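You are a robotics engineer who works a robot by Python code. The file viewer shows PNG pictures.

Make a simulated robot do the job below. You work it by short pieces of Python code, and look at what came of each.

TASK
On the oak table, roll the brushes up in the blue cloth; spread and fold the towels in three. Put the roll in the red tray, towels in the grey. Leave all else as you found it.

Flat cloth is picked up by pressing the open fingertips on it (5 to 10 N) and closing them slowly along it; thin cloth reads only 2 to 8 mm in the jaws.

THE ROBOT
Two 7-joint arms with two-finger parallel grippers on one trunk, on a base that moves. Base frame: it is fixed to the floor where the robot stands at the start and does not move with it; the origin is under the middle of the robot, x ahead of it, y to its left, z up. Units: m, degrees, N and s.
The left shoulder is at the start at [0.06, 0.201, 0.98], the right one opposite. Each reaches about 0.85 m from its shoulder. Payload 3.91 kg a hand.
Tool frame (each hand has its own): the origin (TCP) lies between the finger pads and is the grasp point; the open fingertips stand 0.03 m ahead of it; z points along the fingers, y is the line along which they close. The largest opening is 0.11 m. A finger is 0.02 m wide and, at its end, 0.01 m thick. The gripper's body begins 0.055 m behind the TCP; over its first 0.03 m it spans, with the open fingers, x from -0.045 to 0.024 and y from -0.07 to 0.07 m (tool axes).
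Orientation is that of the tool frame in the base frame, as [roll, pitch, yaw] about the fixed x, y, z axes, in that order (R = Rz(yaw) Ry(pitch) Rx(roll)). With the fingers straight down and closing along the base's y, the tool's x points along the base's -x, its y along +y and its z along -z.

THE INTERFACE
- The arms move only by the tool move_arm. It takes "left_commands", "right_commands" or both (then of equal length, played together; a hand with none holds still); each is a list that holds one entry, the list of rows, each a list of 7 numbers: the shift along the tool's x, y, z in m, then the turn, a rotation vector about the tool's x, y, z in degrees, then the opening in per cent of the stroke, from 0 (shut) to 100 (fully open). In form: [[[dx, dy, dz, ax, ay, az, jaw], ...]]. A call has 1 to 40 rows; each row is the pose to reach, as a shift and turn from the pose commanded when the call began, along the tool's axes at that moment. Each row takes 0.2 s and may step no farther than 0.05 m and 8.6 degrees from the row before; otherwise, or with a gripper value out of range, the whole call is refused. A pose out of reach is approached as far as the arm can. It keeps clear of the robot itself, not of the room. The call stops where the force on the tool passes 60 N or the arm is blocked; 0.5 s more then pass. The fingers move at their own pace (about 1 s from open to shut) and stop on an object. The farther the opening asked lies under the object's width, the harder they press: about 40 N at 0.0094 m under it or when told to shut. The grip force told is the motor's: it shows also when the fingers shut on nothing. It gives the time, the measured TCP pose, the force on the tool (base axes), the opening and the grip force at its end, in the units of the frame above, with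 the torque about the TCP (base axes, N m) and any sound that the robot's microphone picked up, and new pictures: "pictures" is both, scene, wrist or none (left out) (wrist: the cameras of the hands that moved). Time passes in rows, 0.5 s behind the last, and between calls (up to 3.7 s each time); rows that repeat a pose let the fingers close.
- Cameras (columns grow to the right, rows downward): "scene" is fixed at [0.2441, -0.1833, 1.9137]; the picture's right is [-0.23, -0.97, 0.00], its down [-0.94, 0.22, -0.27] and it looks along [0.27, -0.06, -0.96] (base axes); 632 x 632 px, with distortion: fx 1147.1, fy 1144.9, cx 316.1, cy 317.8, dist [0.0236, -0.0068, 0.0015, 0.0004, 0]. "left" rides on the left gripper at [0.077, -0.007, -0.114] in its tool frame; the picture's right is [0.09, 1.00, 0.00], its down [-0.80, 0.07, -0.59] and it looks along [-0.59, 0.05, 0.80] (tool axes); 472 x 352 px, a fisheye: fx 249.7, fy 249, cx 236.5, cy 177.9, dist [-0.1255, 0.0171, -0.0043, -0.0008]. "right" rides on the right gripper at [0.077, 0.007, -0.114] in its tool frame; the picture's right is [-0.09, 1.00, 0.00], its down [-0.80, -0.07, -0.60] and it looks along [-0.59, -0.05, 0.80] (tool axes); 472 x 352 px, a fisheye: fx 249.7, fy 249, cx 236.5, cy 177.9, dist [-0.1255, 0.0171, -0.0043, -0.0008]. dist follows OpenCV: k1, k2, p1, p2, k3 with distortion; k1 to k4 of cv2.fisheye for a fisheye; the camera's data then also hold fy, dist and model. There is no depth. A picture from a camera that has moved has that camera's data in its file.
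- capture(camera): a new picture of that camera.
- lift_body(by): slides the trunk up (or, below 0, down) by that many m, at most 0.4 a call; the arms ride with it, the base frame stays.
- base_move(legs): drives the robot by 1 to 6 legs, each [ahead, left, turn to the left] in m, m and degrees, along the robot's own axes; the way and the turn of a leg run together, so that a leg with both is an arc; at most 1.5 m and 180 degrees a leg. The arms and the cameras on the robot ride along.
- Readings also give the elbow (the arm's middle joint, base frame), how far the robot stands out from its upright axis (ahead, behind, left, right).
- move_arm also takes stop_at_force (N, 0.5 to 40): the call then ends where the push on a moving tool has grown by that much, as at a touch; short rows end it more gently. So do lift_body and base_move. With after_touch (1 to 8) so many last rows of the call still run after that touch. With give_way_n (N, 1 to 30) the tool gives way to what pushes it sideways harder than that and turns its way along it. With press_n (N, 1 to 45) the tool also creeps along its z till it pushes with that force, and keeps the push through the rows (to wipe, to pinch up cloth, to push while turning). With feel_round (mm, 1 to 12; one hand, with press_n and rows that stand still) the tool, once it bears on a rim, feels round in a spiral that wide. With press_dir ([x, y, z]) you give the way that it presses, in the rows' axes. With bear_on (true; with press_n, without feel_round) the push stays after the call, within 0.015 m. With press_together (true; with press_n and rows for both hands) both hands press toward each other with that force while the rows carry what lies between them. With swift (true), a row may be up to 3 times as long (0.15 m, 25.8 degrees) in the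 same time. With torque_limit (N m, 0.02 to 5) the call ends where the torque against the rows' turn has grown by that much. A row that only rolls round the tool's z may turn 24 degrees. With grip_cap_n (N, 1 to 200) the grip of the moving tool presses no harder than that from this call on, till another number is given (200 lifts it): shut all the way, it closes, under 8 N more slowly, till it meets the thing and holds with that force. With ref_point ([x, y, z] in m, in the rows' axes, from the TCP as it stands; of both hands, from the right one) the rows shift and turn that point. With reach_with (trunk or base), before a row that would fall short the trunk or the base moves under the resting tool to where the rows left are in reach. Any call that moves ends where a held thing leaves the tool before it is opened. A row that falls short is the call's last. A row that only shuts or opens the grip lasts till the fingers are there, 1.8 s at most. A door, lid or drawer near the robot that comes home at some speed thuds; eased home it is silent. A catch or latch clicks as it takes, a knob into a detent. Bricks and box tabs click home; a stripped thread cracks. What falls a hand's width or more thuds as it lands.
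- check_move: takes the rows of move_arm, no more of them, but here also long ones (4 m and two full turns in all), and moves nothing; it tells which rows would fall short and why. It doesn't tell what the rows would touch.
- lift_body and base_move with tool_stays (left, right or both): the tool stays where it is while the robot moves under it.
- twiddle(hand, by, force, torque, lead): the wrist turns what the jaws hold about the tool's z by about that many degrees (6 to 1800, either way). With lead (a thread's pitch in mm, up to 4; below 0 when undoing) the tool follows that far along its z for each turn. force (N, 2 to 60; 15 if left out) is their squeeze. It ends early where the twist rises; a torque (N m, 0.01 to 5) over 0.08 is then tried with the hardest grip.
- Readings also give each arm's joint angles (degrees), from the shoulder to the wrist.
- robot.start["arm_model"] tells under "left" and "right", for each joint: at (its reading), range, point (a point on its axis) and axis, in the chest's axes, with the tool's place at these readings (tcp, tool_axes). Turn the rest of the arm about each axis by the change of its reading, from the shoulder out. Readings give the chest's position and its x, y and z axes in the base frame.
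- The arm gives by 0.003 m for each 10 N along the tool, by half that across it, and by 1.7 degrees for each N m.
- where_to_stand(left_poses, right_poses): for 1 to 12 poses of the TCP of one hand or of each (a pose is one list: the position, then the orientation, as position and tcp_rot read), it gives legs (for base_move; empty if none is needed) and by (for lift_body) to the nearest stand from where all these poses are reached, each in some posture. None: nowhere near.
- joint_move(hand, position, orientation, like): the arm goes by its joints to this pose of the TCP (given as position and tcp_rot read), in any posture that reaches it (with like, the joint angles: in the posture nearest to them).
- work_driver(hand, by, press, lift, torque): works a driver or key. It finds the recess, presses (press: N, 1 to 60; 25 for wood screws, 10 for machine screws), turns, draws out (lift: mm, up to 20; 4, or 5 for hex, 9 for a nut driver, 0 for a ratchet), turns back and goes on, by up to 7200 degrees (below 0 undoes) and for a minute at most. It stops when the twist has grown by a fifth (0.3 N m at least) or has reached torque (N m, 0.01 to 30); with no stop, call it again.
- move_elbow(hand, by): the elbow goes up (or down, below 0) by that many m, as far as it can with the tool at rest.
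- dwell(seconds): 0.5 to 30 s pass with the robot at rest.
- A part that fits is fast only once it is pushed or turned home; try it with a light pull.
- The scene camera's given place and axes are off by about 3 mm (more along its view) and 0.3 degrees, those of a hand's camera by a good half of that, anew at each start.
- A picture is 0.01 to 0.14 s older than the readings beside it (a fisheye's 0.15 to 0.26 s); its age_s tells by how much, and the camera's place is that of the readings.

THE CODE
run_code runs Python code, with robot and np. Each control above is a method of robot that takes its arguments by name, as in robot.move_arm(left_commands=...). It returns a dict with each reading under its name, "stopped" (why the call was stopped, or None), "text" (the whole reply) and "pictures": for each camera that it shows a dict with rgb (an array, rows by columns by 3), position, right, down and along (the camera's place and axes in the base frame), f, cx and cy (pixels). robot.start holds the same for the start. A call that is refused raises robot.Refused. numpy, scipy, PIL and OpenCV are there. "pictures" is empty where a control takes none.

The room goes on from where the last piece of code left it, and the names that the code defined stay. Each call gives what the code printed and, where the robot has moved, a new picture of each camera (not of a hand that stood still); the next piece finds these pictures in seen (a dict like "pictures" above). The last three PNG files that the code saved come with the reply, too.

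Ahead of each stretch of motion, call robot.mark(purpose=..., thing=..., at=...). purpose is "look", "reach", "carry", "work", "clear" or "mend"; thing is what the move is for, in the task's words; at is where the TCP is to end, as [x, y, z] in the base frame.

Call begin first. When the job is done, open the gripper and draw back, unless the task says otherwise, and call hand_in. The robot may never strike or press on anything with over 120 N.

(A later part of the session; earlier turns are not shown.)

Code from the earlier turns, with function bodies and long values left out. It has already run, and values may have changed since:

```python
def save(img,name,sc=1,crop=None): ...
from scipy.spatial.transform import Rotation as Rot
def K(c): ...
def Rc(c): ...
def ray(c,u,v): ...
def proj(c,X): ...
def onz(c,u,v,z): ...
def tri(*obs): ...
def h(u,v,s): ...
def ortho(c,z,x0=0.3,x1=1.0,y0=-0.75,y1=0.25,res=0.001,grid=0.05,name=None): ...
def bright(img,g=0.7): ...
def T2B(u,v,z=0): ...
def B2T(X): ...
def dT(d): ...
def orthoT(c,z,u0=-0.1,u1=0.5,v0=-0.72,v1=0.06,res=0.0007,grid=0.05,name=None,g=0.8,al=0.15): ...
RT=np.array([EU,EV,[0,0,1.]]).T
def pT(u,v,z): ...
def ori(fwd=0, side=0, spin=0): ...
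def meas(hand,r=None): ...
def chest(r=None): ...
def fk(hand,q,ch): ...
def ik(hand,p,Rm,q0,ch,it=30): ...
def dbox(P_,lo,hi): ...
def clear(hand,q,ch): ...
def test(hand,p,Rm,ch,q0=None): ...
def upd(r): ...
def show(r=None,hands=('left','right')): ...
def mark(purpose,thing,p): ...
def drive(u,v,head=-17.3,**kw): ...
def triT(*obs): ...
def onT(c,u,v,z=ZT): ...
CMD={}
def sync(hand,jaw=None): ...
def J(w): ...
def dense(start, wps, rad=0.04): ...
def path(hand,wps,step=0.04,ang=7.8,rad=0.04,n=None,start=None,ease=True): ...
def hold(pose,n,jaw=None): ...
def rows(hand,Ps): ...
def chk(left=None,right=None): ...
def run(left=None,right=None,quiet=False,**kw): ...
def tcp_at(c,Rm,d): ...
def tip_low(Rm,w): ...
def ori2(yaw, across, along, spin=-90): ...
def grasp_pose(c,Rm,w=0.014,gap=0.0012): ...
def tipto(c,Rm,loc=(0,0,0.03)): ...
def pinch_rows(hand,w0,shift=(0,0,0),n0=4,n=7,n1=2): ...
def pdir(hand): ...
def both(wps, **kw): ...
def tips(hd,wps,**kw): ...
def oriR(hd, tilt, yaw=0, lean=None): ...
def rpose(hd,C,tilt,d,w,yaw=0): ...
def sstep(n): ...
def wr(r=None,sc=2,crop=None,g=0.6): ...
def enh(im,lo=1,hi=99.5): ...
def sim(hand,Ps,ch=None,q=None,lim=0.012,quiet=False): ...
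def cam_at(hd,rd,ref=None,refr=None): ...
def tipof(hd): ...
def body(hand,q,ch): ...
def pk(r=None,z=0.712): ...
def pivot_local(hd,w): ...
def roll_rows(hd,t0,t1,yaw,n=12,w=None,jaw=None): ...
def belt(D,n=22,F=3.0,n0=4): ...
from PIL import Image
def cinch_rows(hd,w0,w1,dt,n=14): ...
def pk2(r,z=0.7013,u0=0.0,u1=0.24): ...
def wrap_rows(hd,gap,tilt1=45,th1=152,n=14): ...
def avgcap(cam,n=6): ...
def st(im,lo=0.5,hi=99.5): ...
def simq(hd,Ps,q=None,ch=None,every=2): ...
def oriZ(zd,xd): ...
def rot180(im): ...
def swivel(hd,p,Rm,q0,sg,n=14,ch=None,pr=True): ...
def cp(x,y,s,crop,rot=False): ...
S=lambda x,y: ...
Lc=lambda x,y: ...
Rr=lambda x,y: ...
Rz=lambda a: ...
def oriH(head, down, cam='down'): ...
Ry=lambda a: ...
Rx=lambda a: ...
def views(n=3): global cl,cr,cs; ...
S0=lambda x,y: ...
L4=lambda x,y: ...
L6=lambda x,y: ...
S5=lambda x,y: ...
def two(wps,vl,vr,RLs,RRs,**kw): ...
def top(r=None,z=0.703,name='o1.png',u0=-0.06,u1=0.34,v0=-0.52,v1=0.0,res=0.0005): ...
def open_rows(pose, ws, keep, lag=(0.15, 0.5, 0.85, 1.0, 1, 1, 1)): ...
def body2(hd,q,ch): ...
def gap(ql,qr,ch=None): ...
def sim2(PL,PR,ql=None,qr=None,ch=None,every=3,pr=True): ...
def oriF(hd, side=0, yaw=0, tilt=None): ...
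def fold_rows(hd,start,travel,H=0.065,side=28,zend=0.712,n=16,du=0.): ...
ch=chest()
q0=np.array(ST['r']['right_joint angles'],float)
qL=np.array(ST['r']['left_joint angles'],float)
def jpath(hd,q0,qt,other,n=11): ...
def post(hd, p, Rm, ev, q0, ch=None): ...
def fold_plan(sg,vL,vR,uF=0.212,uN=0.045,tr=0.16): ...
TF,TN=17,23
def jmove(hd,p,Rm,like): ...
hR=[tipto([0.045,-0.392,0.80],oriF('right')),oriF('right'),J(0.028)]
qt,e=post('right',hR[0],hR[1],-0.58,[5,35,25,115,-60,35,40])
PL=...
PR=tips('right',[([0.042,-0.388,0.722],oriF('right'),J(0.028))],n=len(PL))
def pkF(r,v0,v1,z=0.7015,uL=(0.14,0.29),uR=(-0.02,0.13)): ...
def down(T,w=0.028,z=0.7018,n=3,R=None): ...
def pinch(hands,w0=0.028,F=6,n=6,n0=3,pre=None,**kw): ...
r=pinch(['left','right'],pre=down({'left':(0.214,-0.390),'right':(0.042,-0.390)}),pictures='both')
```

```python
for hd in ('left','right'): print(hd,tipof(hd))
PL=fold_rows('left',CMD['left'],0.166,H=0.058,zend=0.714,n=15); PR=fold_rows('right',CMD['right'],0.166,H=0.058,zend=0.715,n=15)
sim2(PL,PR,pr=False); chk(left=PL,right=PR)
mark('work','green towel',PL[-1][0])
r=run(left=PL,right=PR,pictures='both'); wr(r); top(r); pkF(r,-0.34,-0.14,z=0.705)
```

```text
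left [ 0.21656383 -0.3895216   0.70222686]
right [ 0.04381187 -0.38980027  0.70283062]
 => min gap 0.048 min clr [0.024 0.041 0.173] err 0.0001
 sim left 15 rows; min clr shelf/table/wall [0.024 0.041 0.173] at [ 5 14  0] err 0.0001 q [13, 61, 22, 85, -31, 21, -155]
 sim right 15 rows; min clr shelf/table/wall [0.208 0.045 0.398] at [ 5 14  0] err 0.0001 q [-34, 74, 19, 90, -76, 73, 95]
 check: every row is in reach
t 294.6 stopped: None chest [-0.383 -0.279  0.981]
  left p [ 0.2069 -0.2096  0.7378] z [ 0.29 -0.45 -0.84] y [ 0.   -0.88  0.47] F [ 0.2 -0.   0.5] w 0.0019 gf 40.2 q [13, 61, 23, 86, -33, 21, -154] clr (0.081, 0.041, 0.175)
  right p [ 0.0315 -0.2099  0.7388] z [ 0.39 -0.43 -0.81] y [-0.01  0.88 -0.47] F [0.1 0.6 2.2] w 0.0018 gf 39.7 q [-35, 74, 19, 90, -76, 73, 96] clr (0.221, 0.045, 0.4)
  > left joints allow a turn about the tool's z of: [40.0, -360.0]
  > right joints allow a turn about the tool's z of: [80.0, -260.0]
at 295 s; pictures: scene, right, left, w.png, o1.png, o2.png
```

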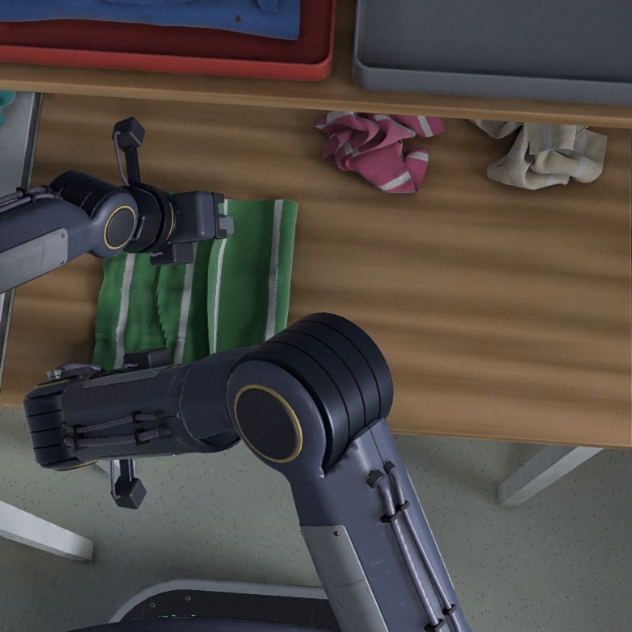

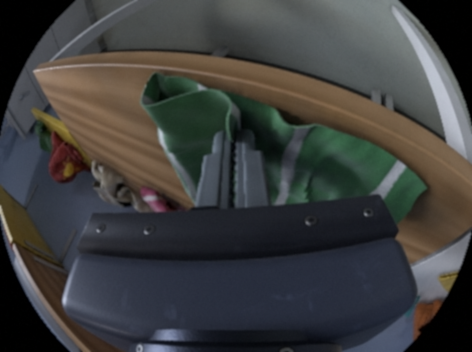

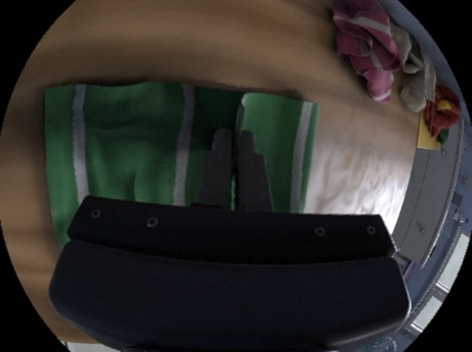

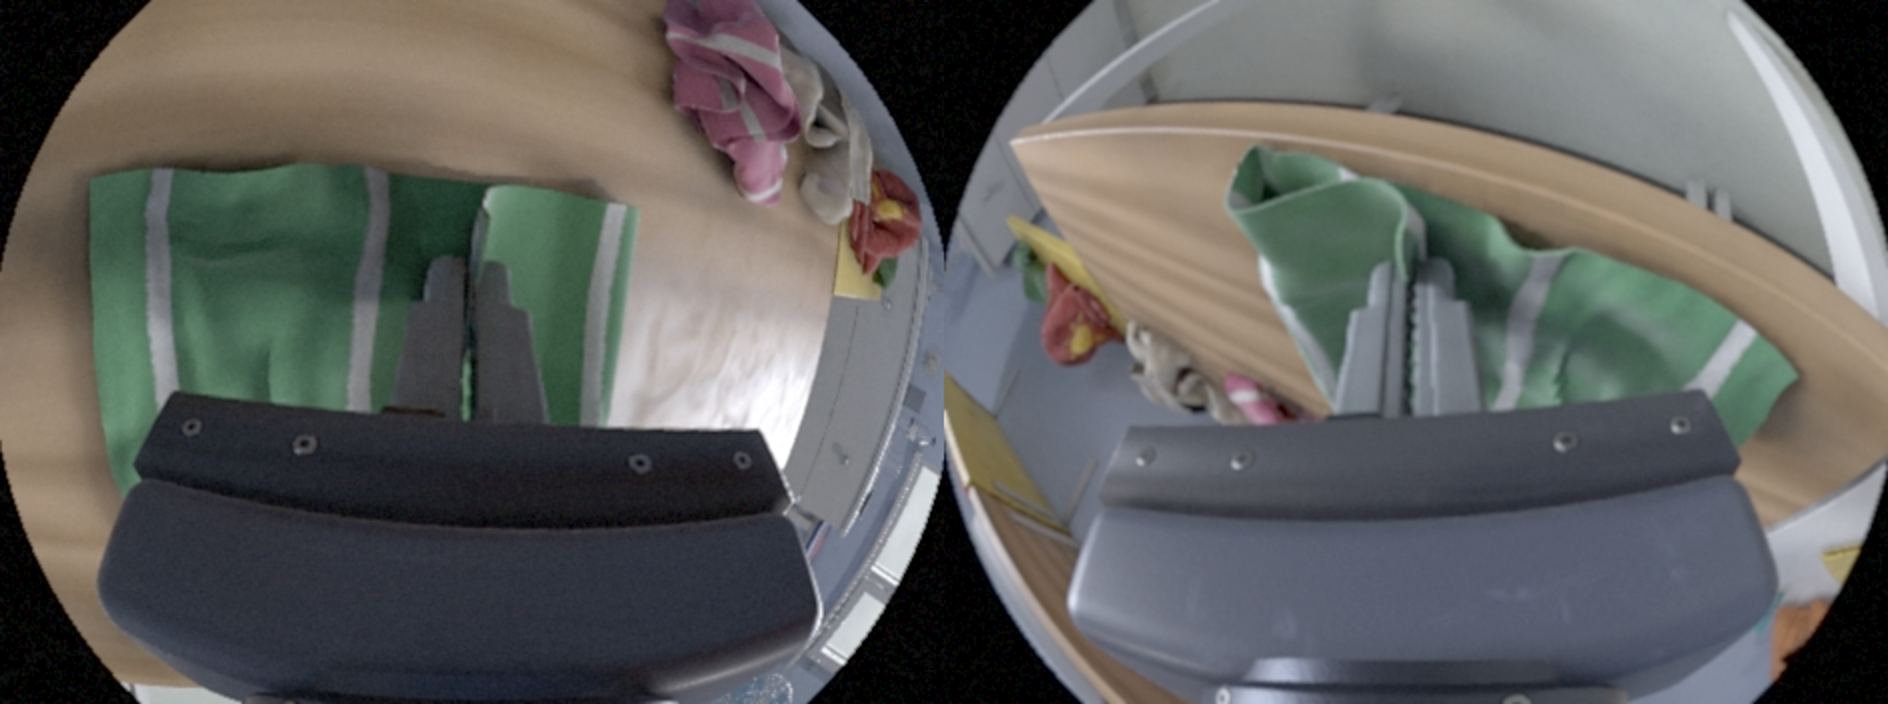

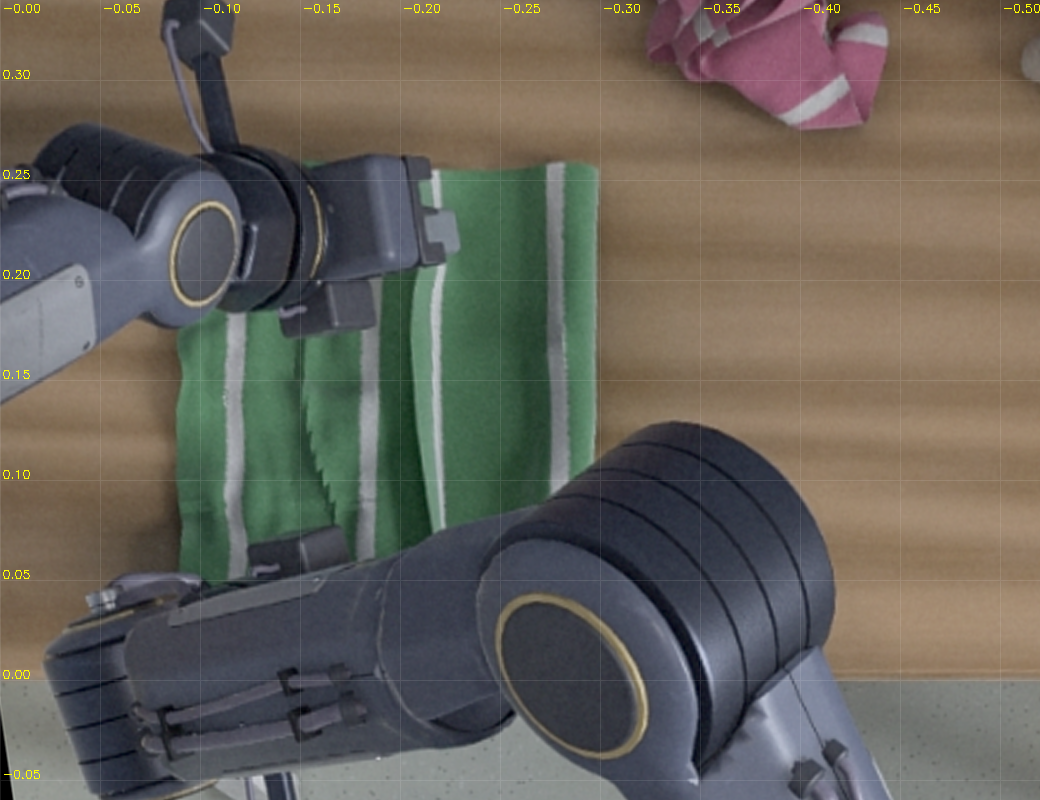

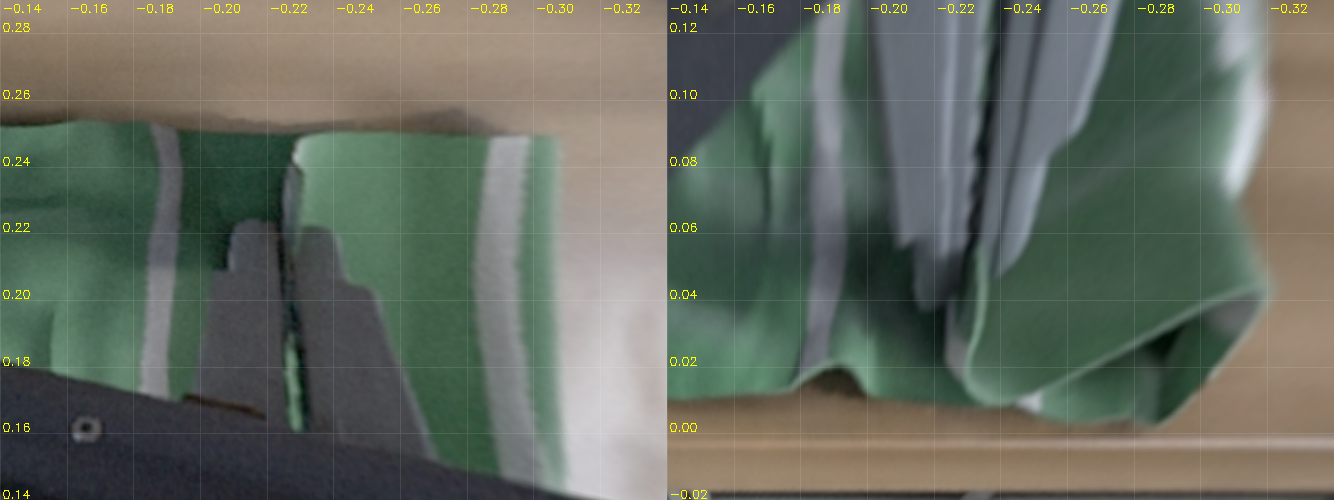

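```python
def release_fold(hd,sg,nxt,zt=0.7155,W=0.03):
    p,Rm,_=CMD[hd]; t0=tipof(hd); base=oriF(hd)
    A=open_rows([p+[0,0,0.002],Rm,0],(0.014,W*0.85,W,W),[0,sg,0]); a=A[-1]
    A+=tips(hd,[([t0[0],t0[1]+sg*0.022,zt+0.002],Rx(-sg*12)@base,None),([t0[0],t0[1]+sg*0.05,zt+0.002],base,None),(nxt,base,J(0.028))],start=a,rad=0.01,step=0.022,n=9)
    return A
PL=release_fold('left',1,[0.216,-0.101,0.724]); PR=release_fold('right',1,[0.044,-0.099,0.726])
print([round(float(p[2]+tip_low(R_,j*0.0011)),4) for p,R_,j in PR])
sim2(PL,PR,pr=False); chk(left=PL,right=PR)
mark('reach','green towel',PL[-1][0])
r=run(left=PL,right=PR,pictures='both'); wr(r); top(r); pkF(r,-0.24,-0.04)
```

```text
[0.706, 0.7058, 0.7072, 0.7083, 0.7081, 0.7081, 0.7092, 0.712, 0.7151, 0.7174, 0.7196, 0.7214, 0.7221]
 => min gap 0.044 min clr [0.051 0.043 0.173] err 0.0001
 sim left 13 rows; min clr shelf/table/wall [0.051 0.043 0.173] at [11  0  0] err 0.0 q [-2, 53, -1, 87, -42, 29, -146]
 sim right 13 rows; min clr shelf/table/wall [0.215 0.047 0.398] at [7 0 0] err 0.0001 q [-33, 73, 26, 87, -81, 56, 105]
 check: every row is in reach
t 298.4 stopped: None chest [-0.383 -0.279  0.98 ]
  left p [ 0.2069 -0.1011  0.752 ] z [ 0.3  -0.   -0.96] y [ 0.   -1.    0.01] F [ 0.2 -0.4  0.1] w 0.0269 gf 0.2 q [-2, 53, -1, 87, -42, 28, -146] clr (0.053, 0.092, 0.175)
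  right p [ 0.0328 -0.1001  0.7534] z [ 0.39 -0.   -0.92] y [0. 1. 0.] F [ 0.2  1.2 -0.1] w 0.0274 gf 0.1 q [-33, 73, 26, 87, -81, 56, 105] clr (0.216, 0.096, 0.398)
  > left joints allow a turn about the tool's z of: [40.0, -280.0]
  > right joints allow a turn about the tool's z of: [70.0, -270.0]
at 298 s; pictures: scene, right, left, w.png, o1.png, o2.png
```

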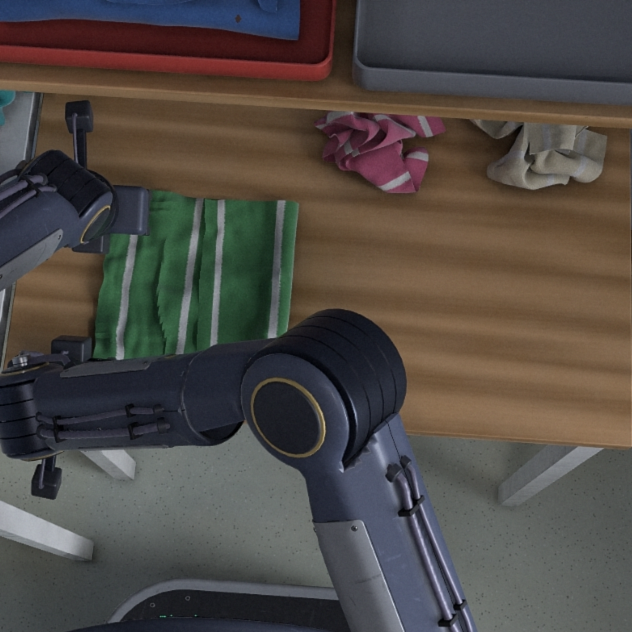

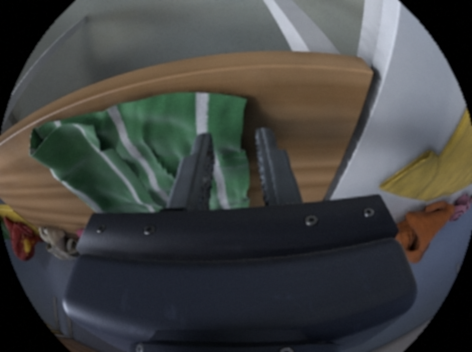

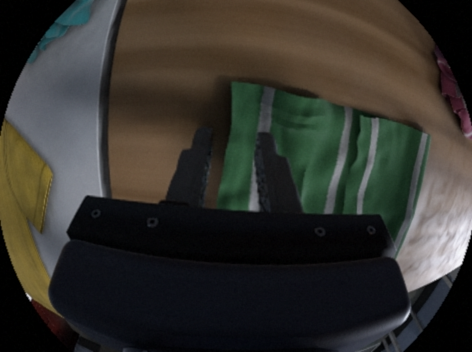

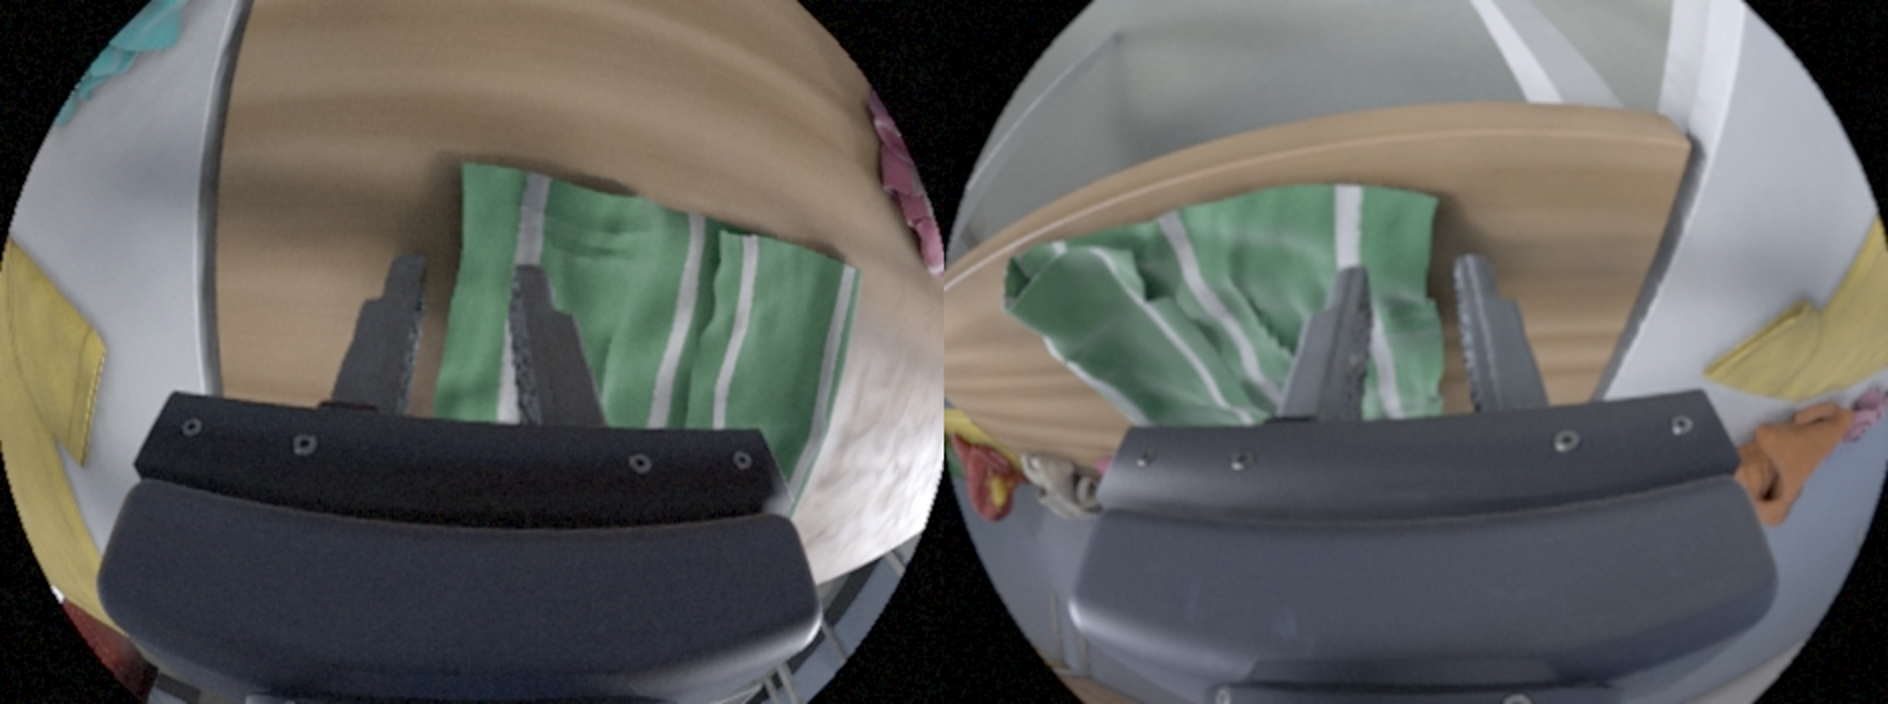

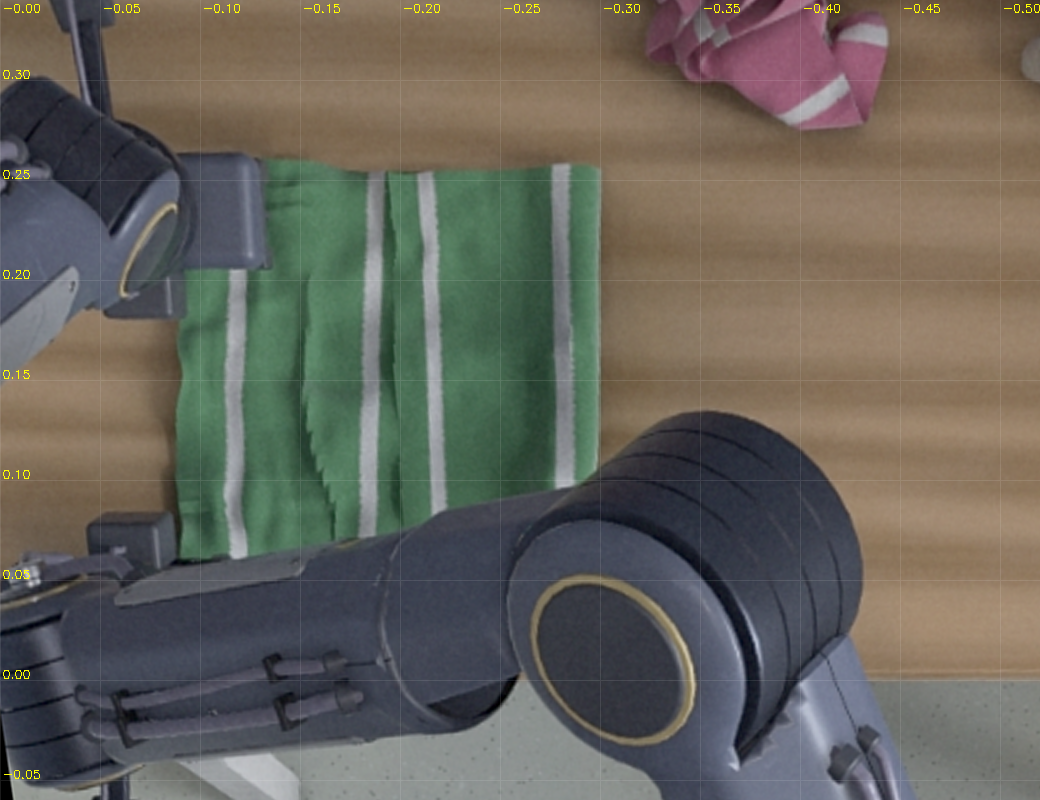

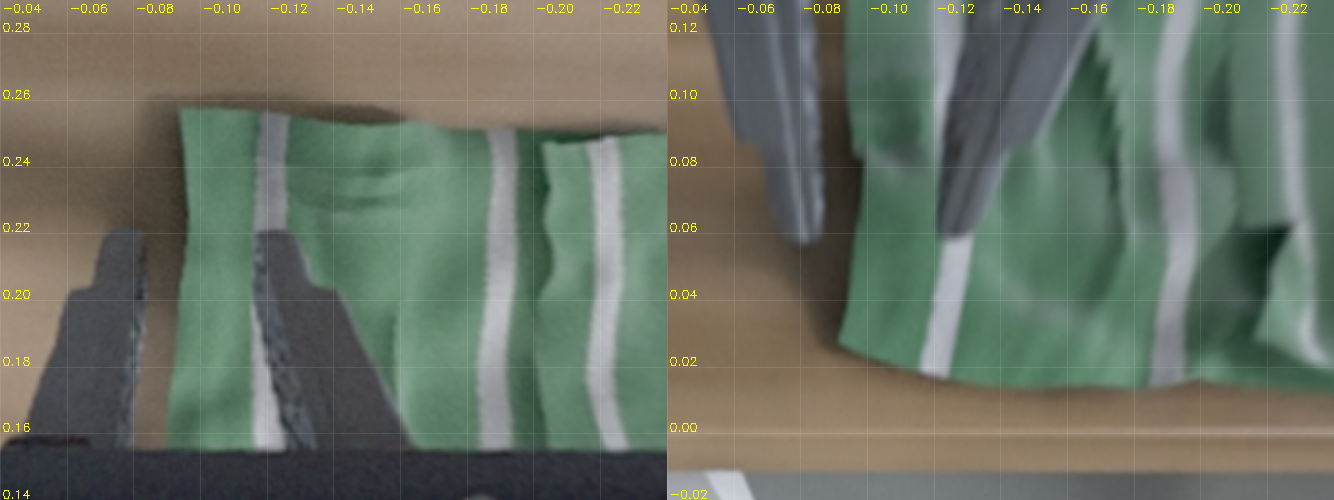

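```python
r=pinch(['left','right'],pre=down({'left':(0.219,-0.1055),'right':(0.047,-0.1035)}),pictures='both'); wr(r,4,(130,50,350,220)); top(r);
```

```text
t 313.2 stopped: None chest [-0.384 -0.279  0.98 ]
  left p [ 0.2124 -0.1059  0.7325] z [ 0.3   0.   -0.96] y [ 0. -1.  0.] F [ 0.5 -0.2  7.1] w 0.0019 gf 39.7 q [-2, 56, -2, 85, -43, 27, -145] clr (0.064, 0.073, 0.17)
  right p [ 0.0368 -0.1042  0.7325] z [ 0.39 -0.   -0.92] y [ 0.01  1.   -0.  ] F [-0.1 -0.4  6.6] w 0.0022 gf 40.5 q [-33, 75, 24, 86, -83, 53, 107] clr (0.216, 0.075, 0.395)
  > left joints allow a turn about the tool's z of: [40.0, -280.0]
  > right joints allow a turn about the tool's z of: [140.0, -280.0]
at 313 s; pictures: scene, right, left, w.png, o1.png
```

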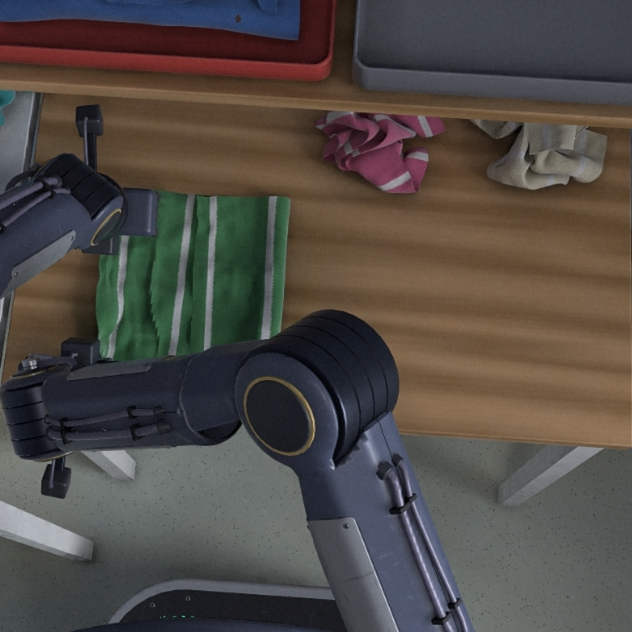

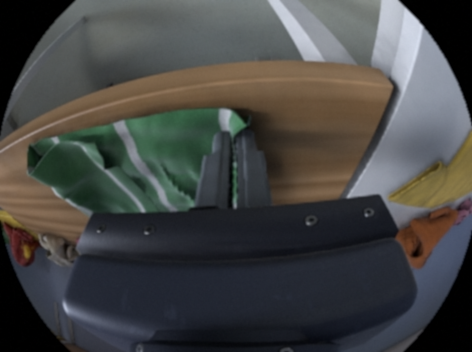

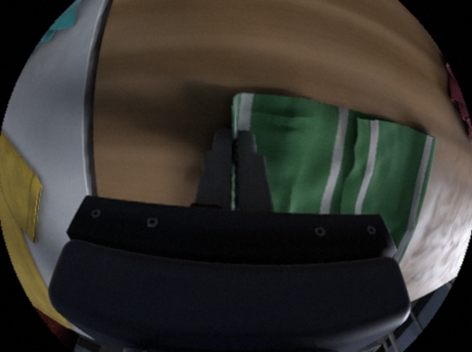

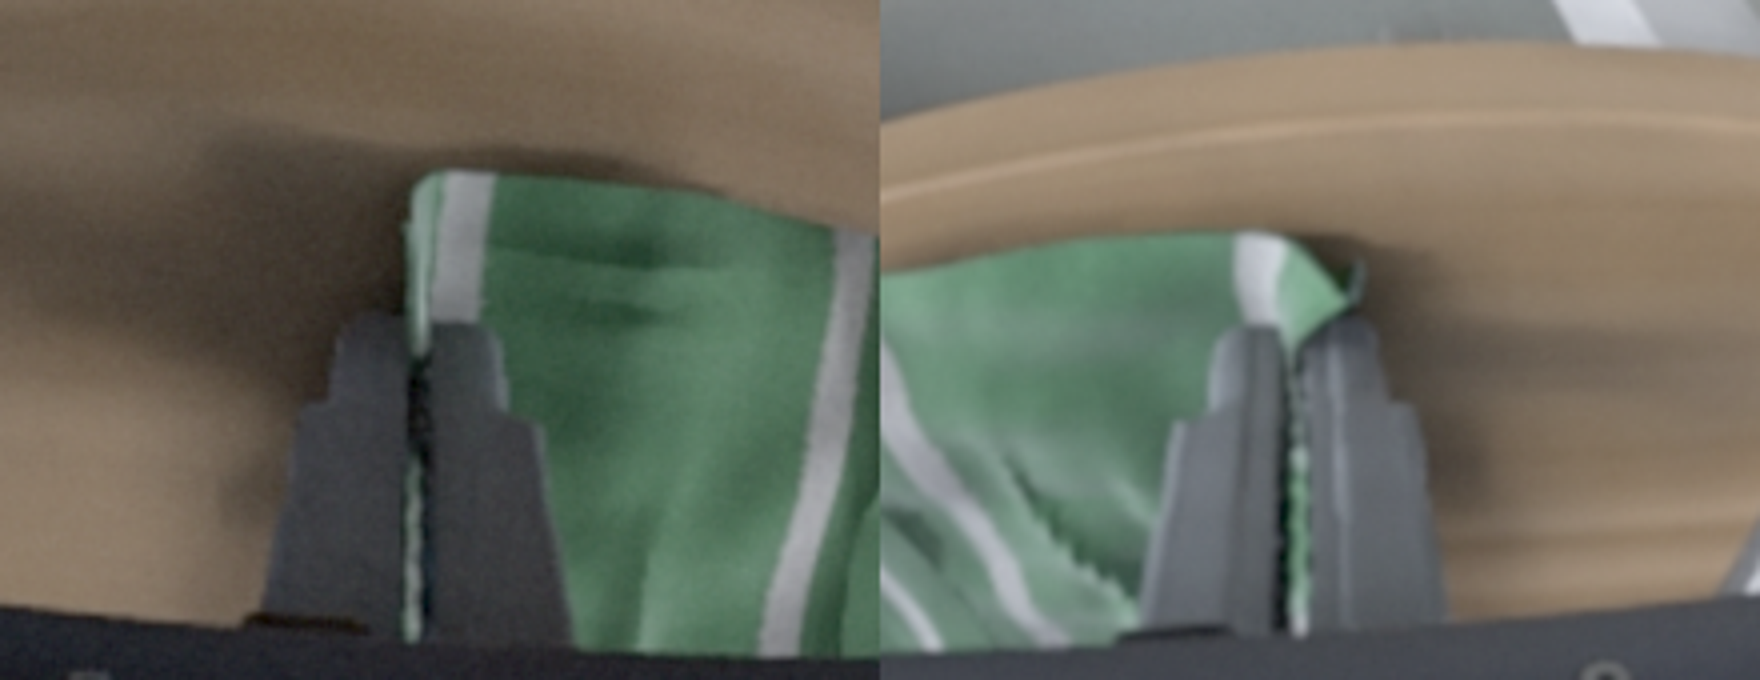

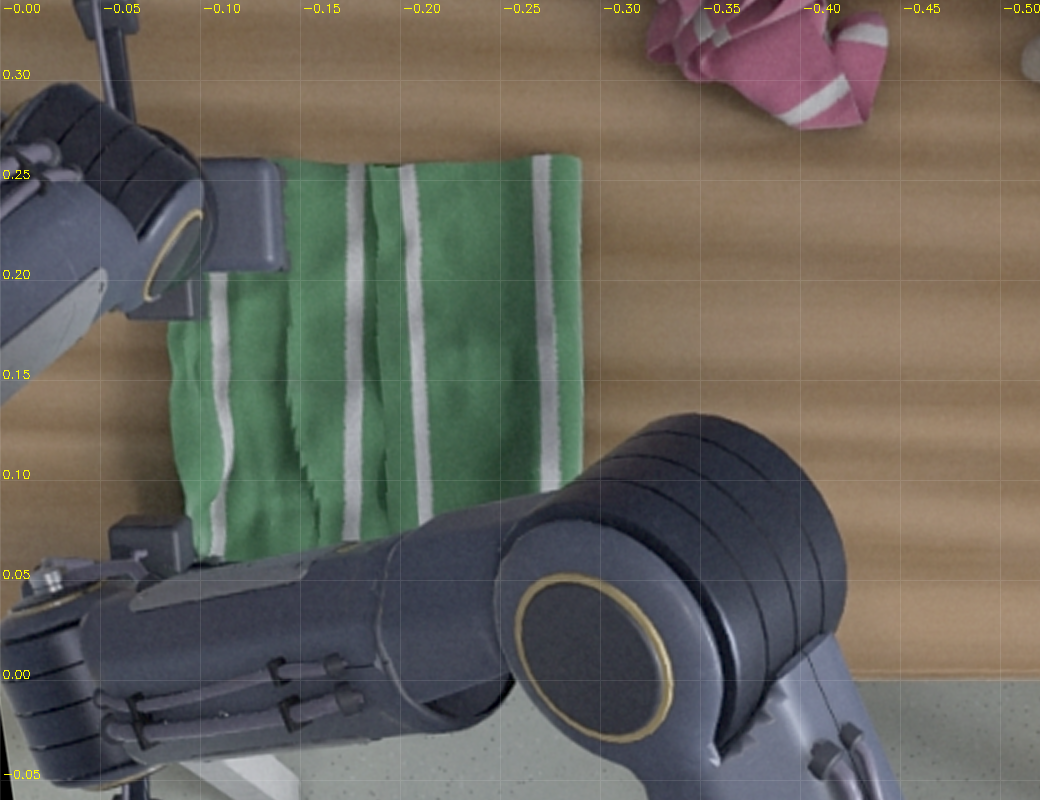

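```python
show()
PL=fold_rows('left',CMD['left'],-0.163,H=0.056,zend=0.721,n=15); PR=fold_rows('right',CMD['right'],-0.165,H=0.056,zend=0.723,n=15)
sim2(PL,PR,every=7); chk(left=PL,right=PR)
mark('work','green towel',PL[-1][0])
r=run(left=PL,right=PR,pictures='both'); wr(r); top(r); pkF(r,-0.34,-0.14,z=0.71)
```

```text
t 313.2 stopped: None chest [-0.384 -0.279  0.98 ]
  left p [ 0.2124 -0.1059  0.7325] z [ 0.3   0.   -0.96] y [ 0. -1.  0.] F [ 0.5 -0.2  7.1] w 0.0019 gf 39.7 q [-2, 56, -2, 85, -43, 27, -145] clr (0.064, 0.073, 0.17)
  right p [ 0.0368 -0.1042  0.7325] z [ 0.39 -0.   -0.92] y [ 0.01  1.   -0.  ] F [-0.1 -0.4  6.6] w 0.0022 gf 40.5 q [-33, 75, 24, 86, -83, 53, 107] clr (0.216, 0.075, 0.395)
  > left joints allow a turn about the tool's z of: [40.0, -280.0]
  > right joints allow a turn about the tool's z of: [140.0, -280.0]
0 L [-2, 56, -2, 85, -42, 28, -145] (0.06, 0.077, 0.168) R [-33, 75, 24, 87, -82, 53, 106] (0.215, 0.079, 0.393) gap 0.046 err 0.0
7 L [-23, 59, -7, 77, -45, 46, -132] (0.017, 0.118, 0.168) R [-18, 54, 25, 112, -93, 37, 116] (0.204, 0.121, 0.393) gap 0.037 err 0.0
14 L [-33, 79, -10, 59, -47, 61, -127] (0.064, 0.048, 0.168) R [10, 57, 30, 123, -139, 28, 142] (0.212, 0.051, 0.393) gap 0.04 err 0.0001
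 => min gap 0.037 min clr [0.017 0.048 0.168] err 0.0001
 sim left 15 rows; min clr shelf/table/wall [0.017 0.048 0.168] at [ 6 14  0] err 0.0001 q [-33, 79, -10, 59, -47, 61, -127]
 sim right 15 rows; min clr shelf/table/wall [0.204 0.051 0.393] at [ 4 14  0] err 0.0 q [10, 57, 30, 123, -139, 28, 142]
 check: every row is in reach
t 317.3 stopped: None chest [-0.383 -0.28   0.981]
  left p [ 0.2119 -0.2815  0.7447] z [ 0.29  0.45 -0.84] y [-0.   -0.88 -0.47] F [-0.1 -0.4 -0.1] w 0.0019 gf 40.1 q [-33, 78, -10, 60, -48, 61, -126] clr (0.065, 0.047, 0.17)
  right p [ 0.0374 -0.2819  0.7466] z [ 0.38  0.43 -0.82] y [0.   0.88 0.47] F [0.  1.3 0. ] w 0.0022 gf 40.5 q [11, 58, 31, 123, -137, 28, 139] clr (0.21, 0.052, 0.393)
  > left joints allow a turn about the tool's z of: [50.0, -280.0]
  > right joints allow a turn about the tool's z of: [90.0, -350.0]
at 317 s; pictures: scene, right, left, w.png, o1.png, o2.png
```

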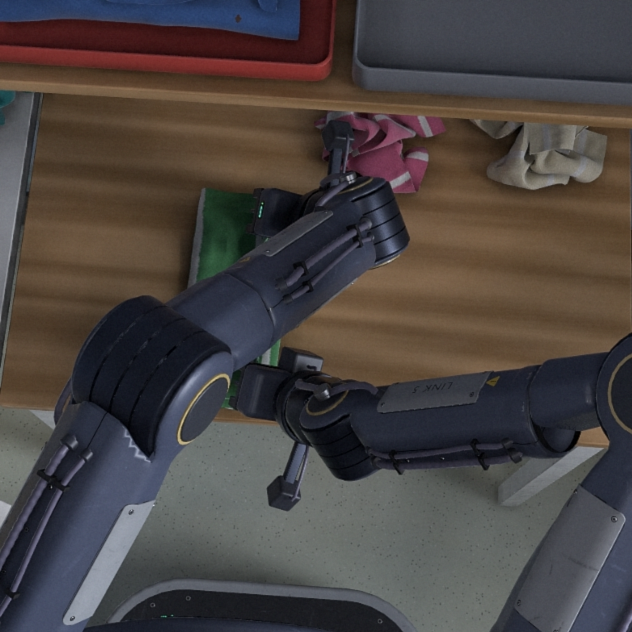

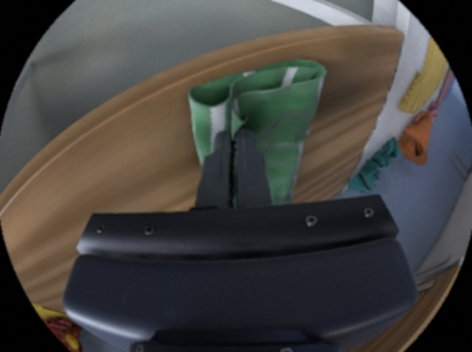

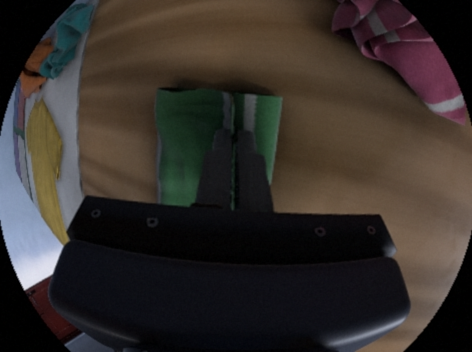

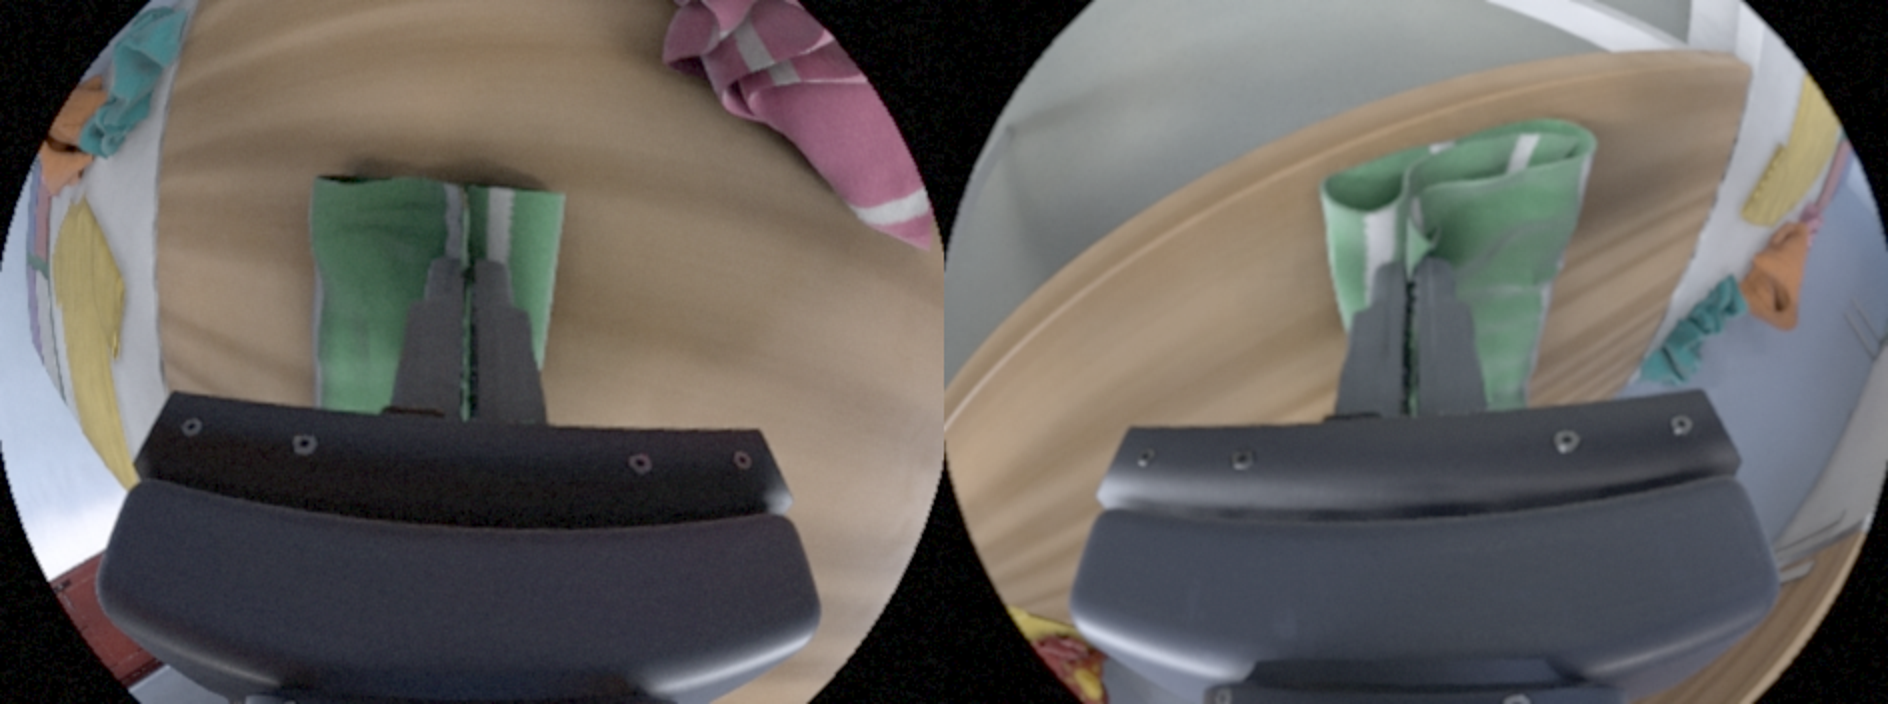

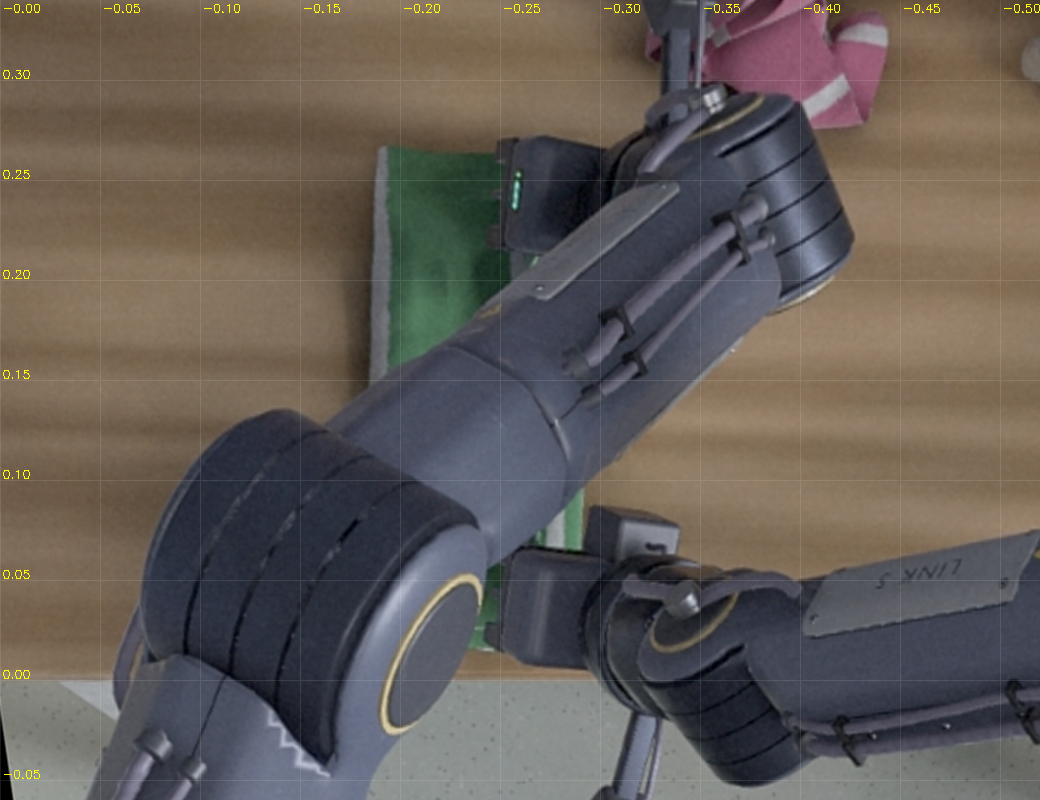

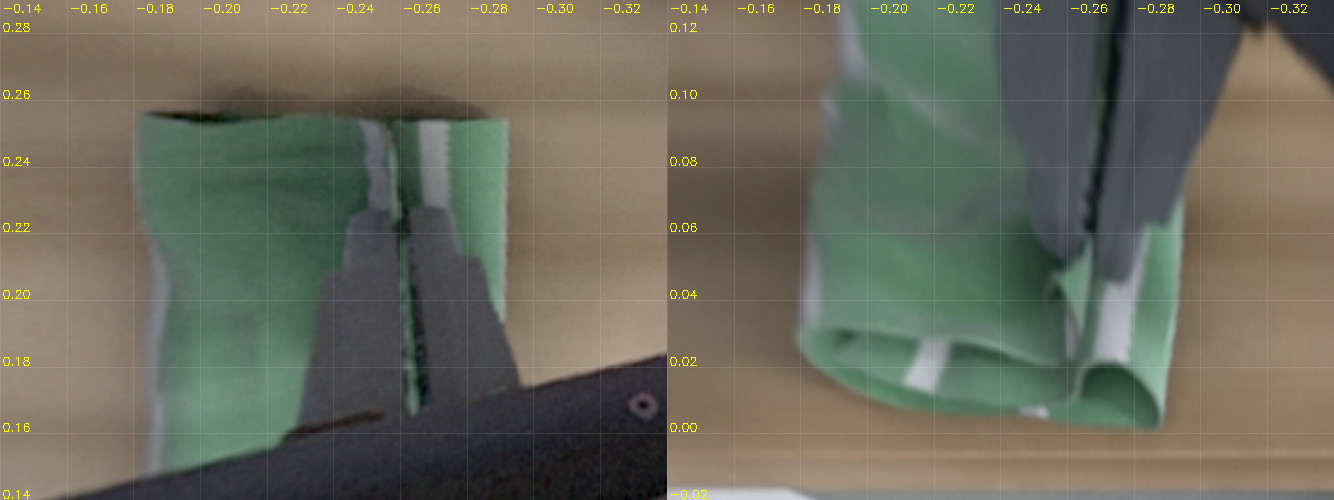

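```python
def release_top(hd,sg,nxt,zt,W=0.034,lean=9):
    p,Rm,_=CMD[hd]; t0=tipof(hd); base=oriF(hd)
    A=open_rows([p+[0,0,0.001],Rm,0],(0.014,W*0.85,W,W),[0,sg,0]); a=A[-1]
    A+=tips(hd,[([t0[0],t0[1]+sg*0.016,zt+0.002],Rx(-sg*14)@base,None),([t0[0],t0[1]+sg*0.036,zt],Rx(-sg*2)@base,None),([t0[0],t0[1]+sg*0.030,zt+0.014],Rx(-sg*4)@base,None),(nxt,Rx(-sg*lean)@base,J(0.036))],start=a,rad=0.006,step=0.02,n=9)
    return A
PL=release_top('left',-1,[0.219,-0.279,0.737],0.721); PR=release_top('right',-1,[0.052,-0.279,0.739],0.723)
sim2(PL,PR,pr=False); chk(left=PL,right=PR)
mark('clear','green towel',PL[-1][0])
r=run(left=PL,right=PR,pictures='both'); wr(r); pkF(r,-0.34,-0.14,z=0.708)
```

```text
=> min gap 0.038 min clr [0.035 0.049 0.168] err 0.0001
 sim left 13 rows; min clr shelf/table/wall [0.035 0.049 0.168] at [10  0  0] err 0.0001 q [-26, 67, -3, 71, -44, 47, -127]
 sim right 13 rows; min clr shelf/table/wall [0.206 0.053 0.39 ] at [12  0 11] err 0.0001 q [-12, 51, 18, 119, -103, 33, 119]
 check: every row is in reach
t 320.4 stopped: None chest [-0.383 -0.28   0.981]
  left p [ 0.2096 -0.2833  0.7663] z [ 0.29  0.15 -0.94] y [ 0.   -0.99 -0.15] F [ 0.  -0.7  0.1] w 0.0339 gf 0.0 q [-26, 67, -3, 71, -44, 46, -127] clr (0.035, 0.096, 0.172)
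  right p [ 0.0404 -0.2829  0.7656] z [ 0.39  0.15 -0.91] y [0.   0.99 0.16] F [ 0.2  1.1 -0.2] w 0.0342 gf 0.0 q [-11, 51, 19, 119, -103, 34, 119] clr (0.208, 0.096, 0.391)
  > left joints allow a turn about the tool's z of: [50.0, -240.0]
  > right joints allow a turn about the tool's z of: [60.0, -360.0]
at 320 s; pictures: scene, right, left, w.png, o2.png
```

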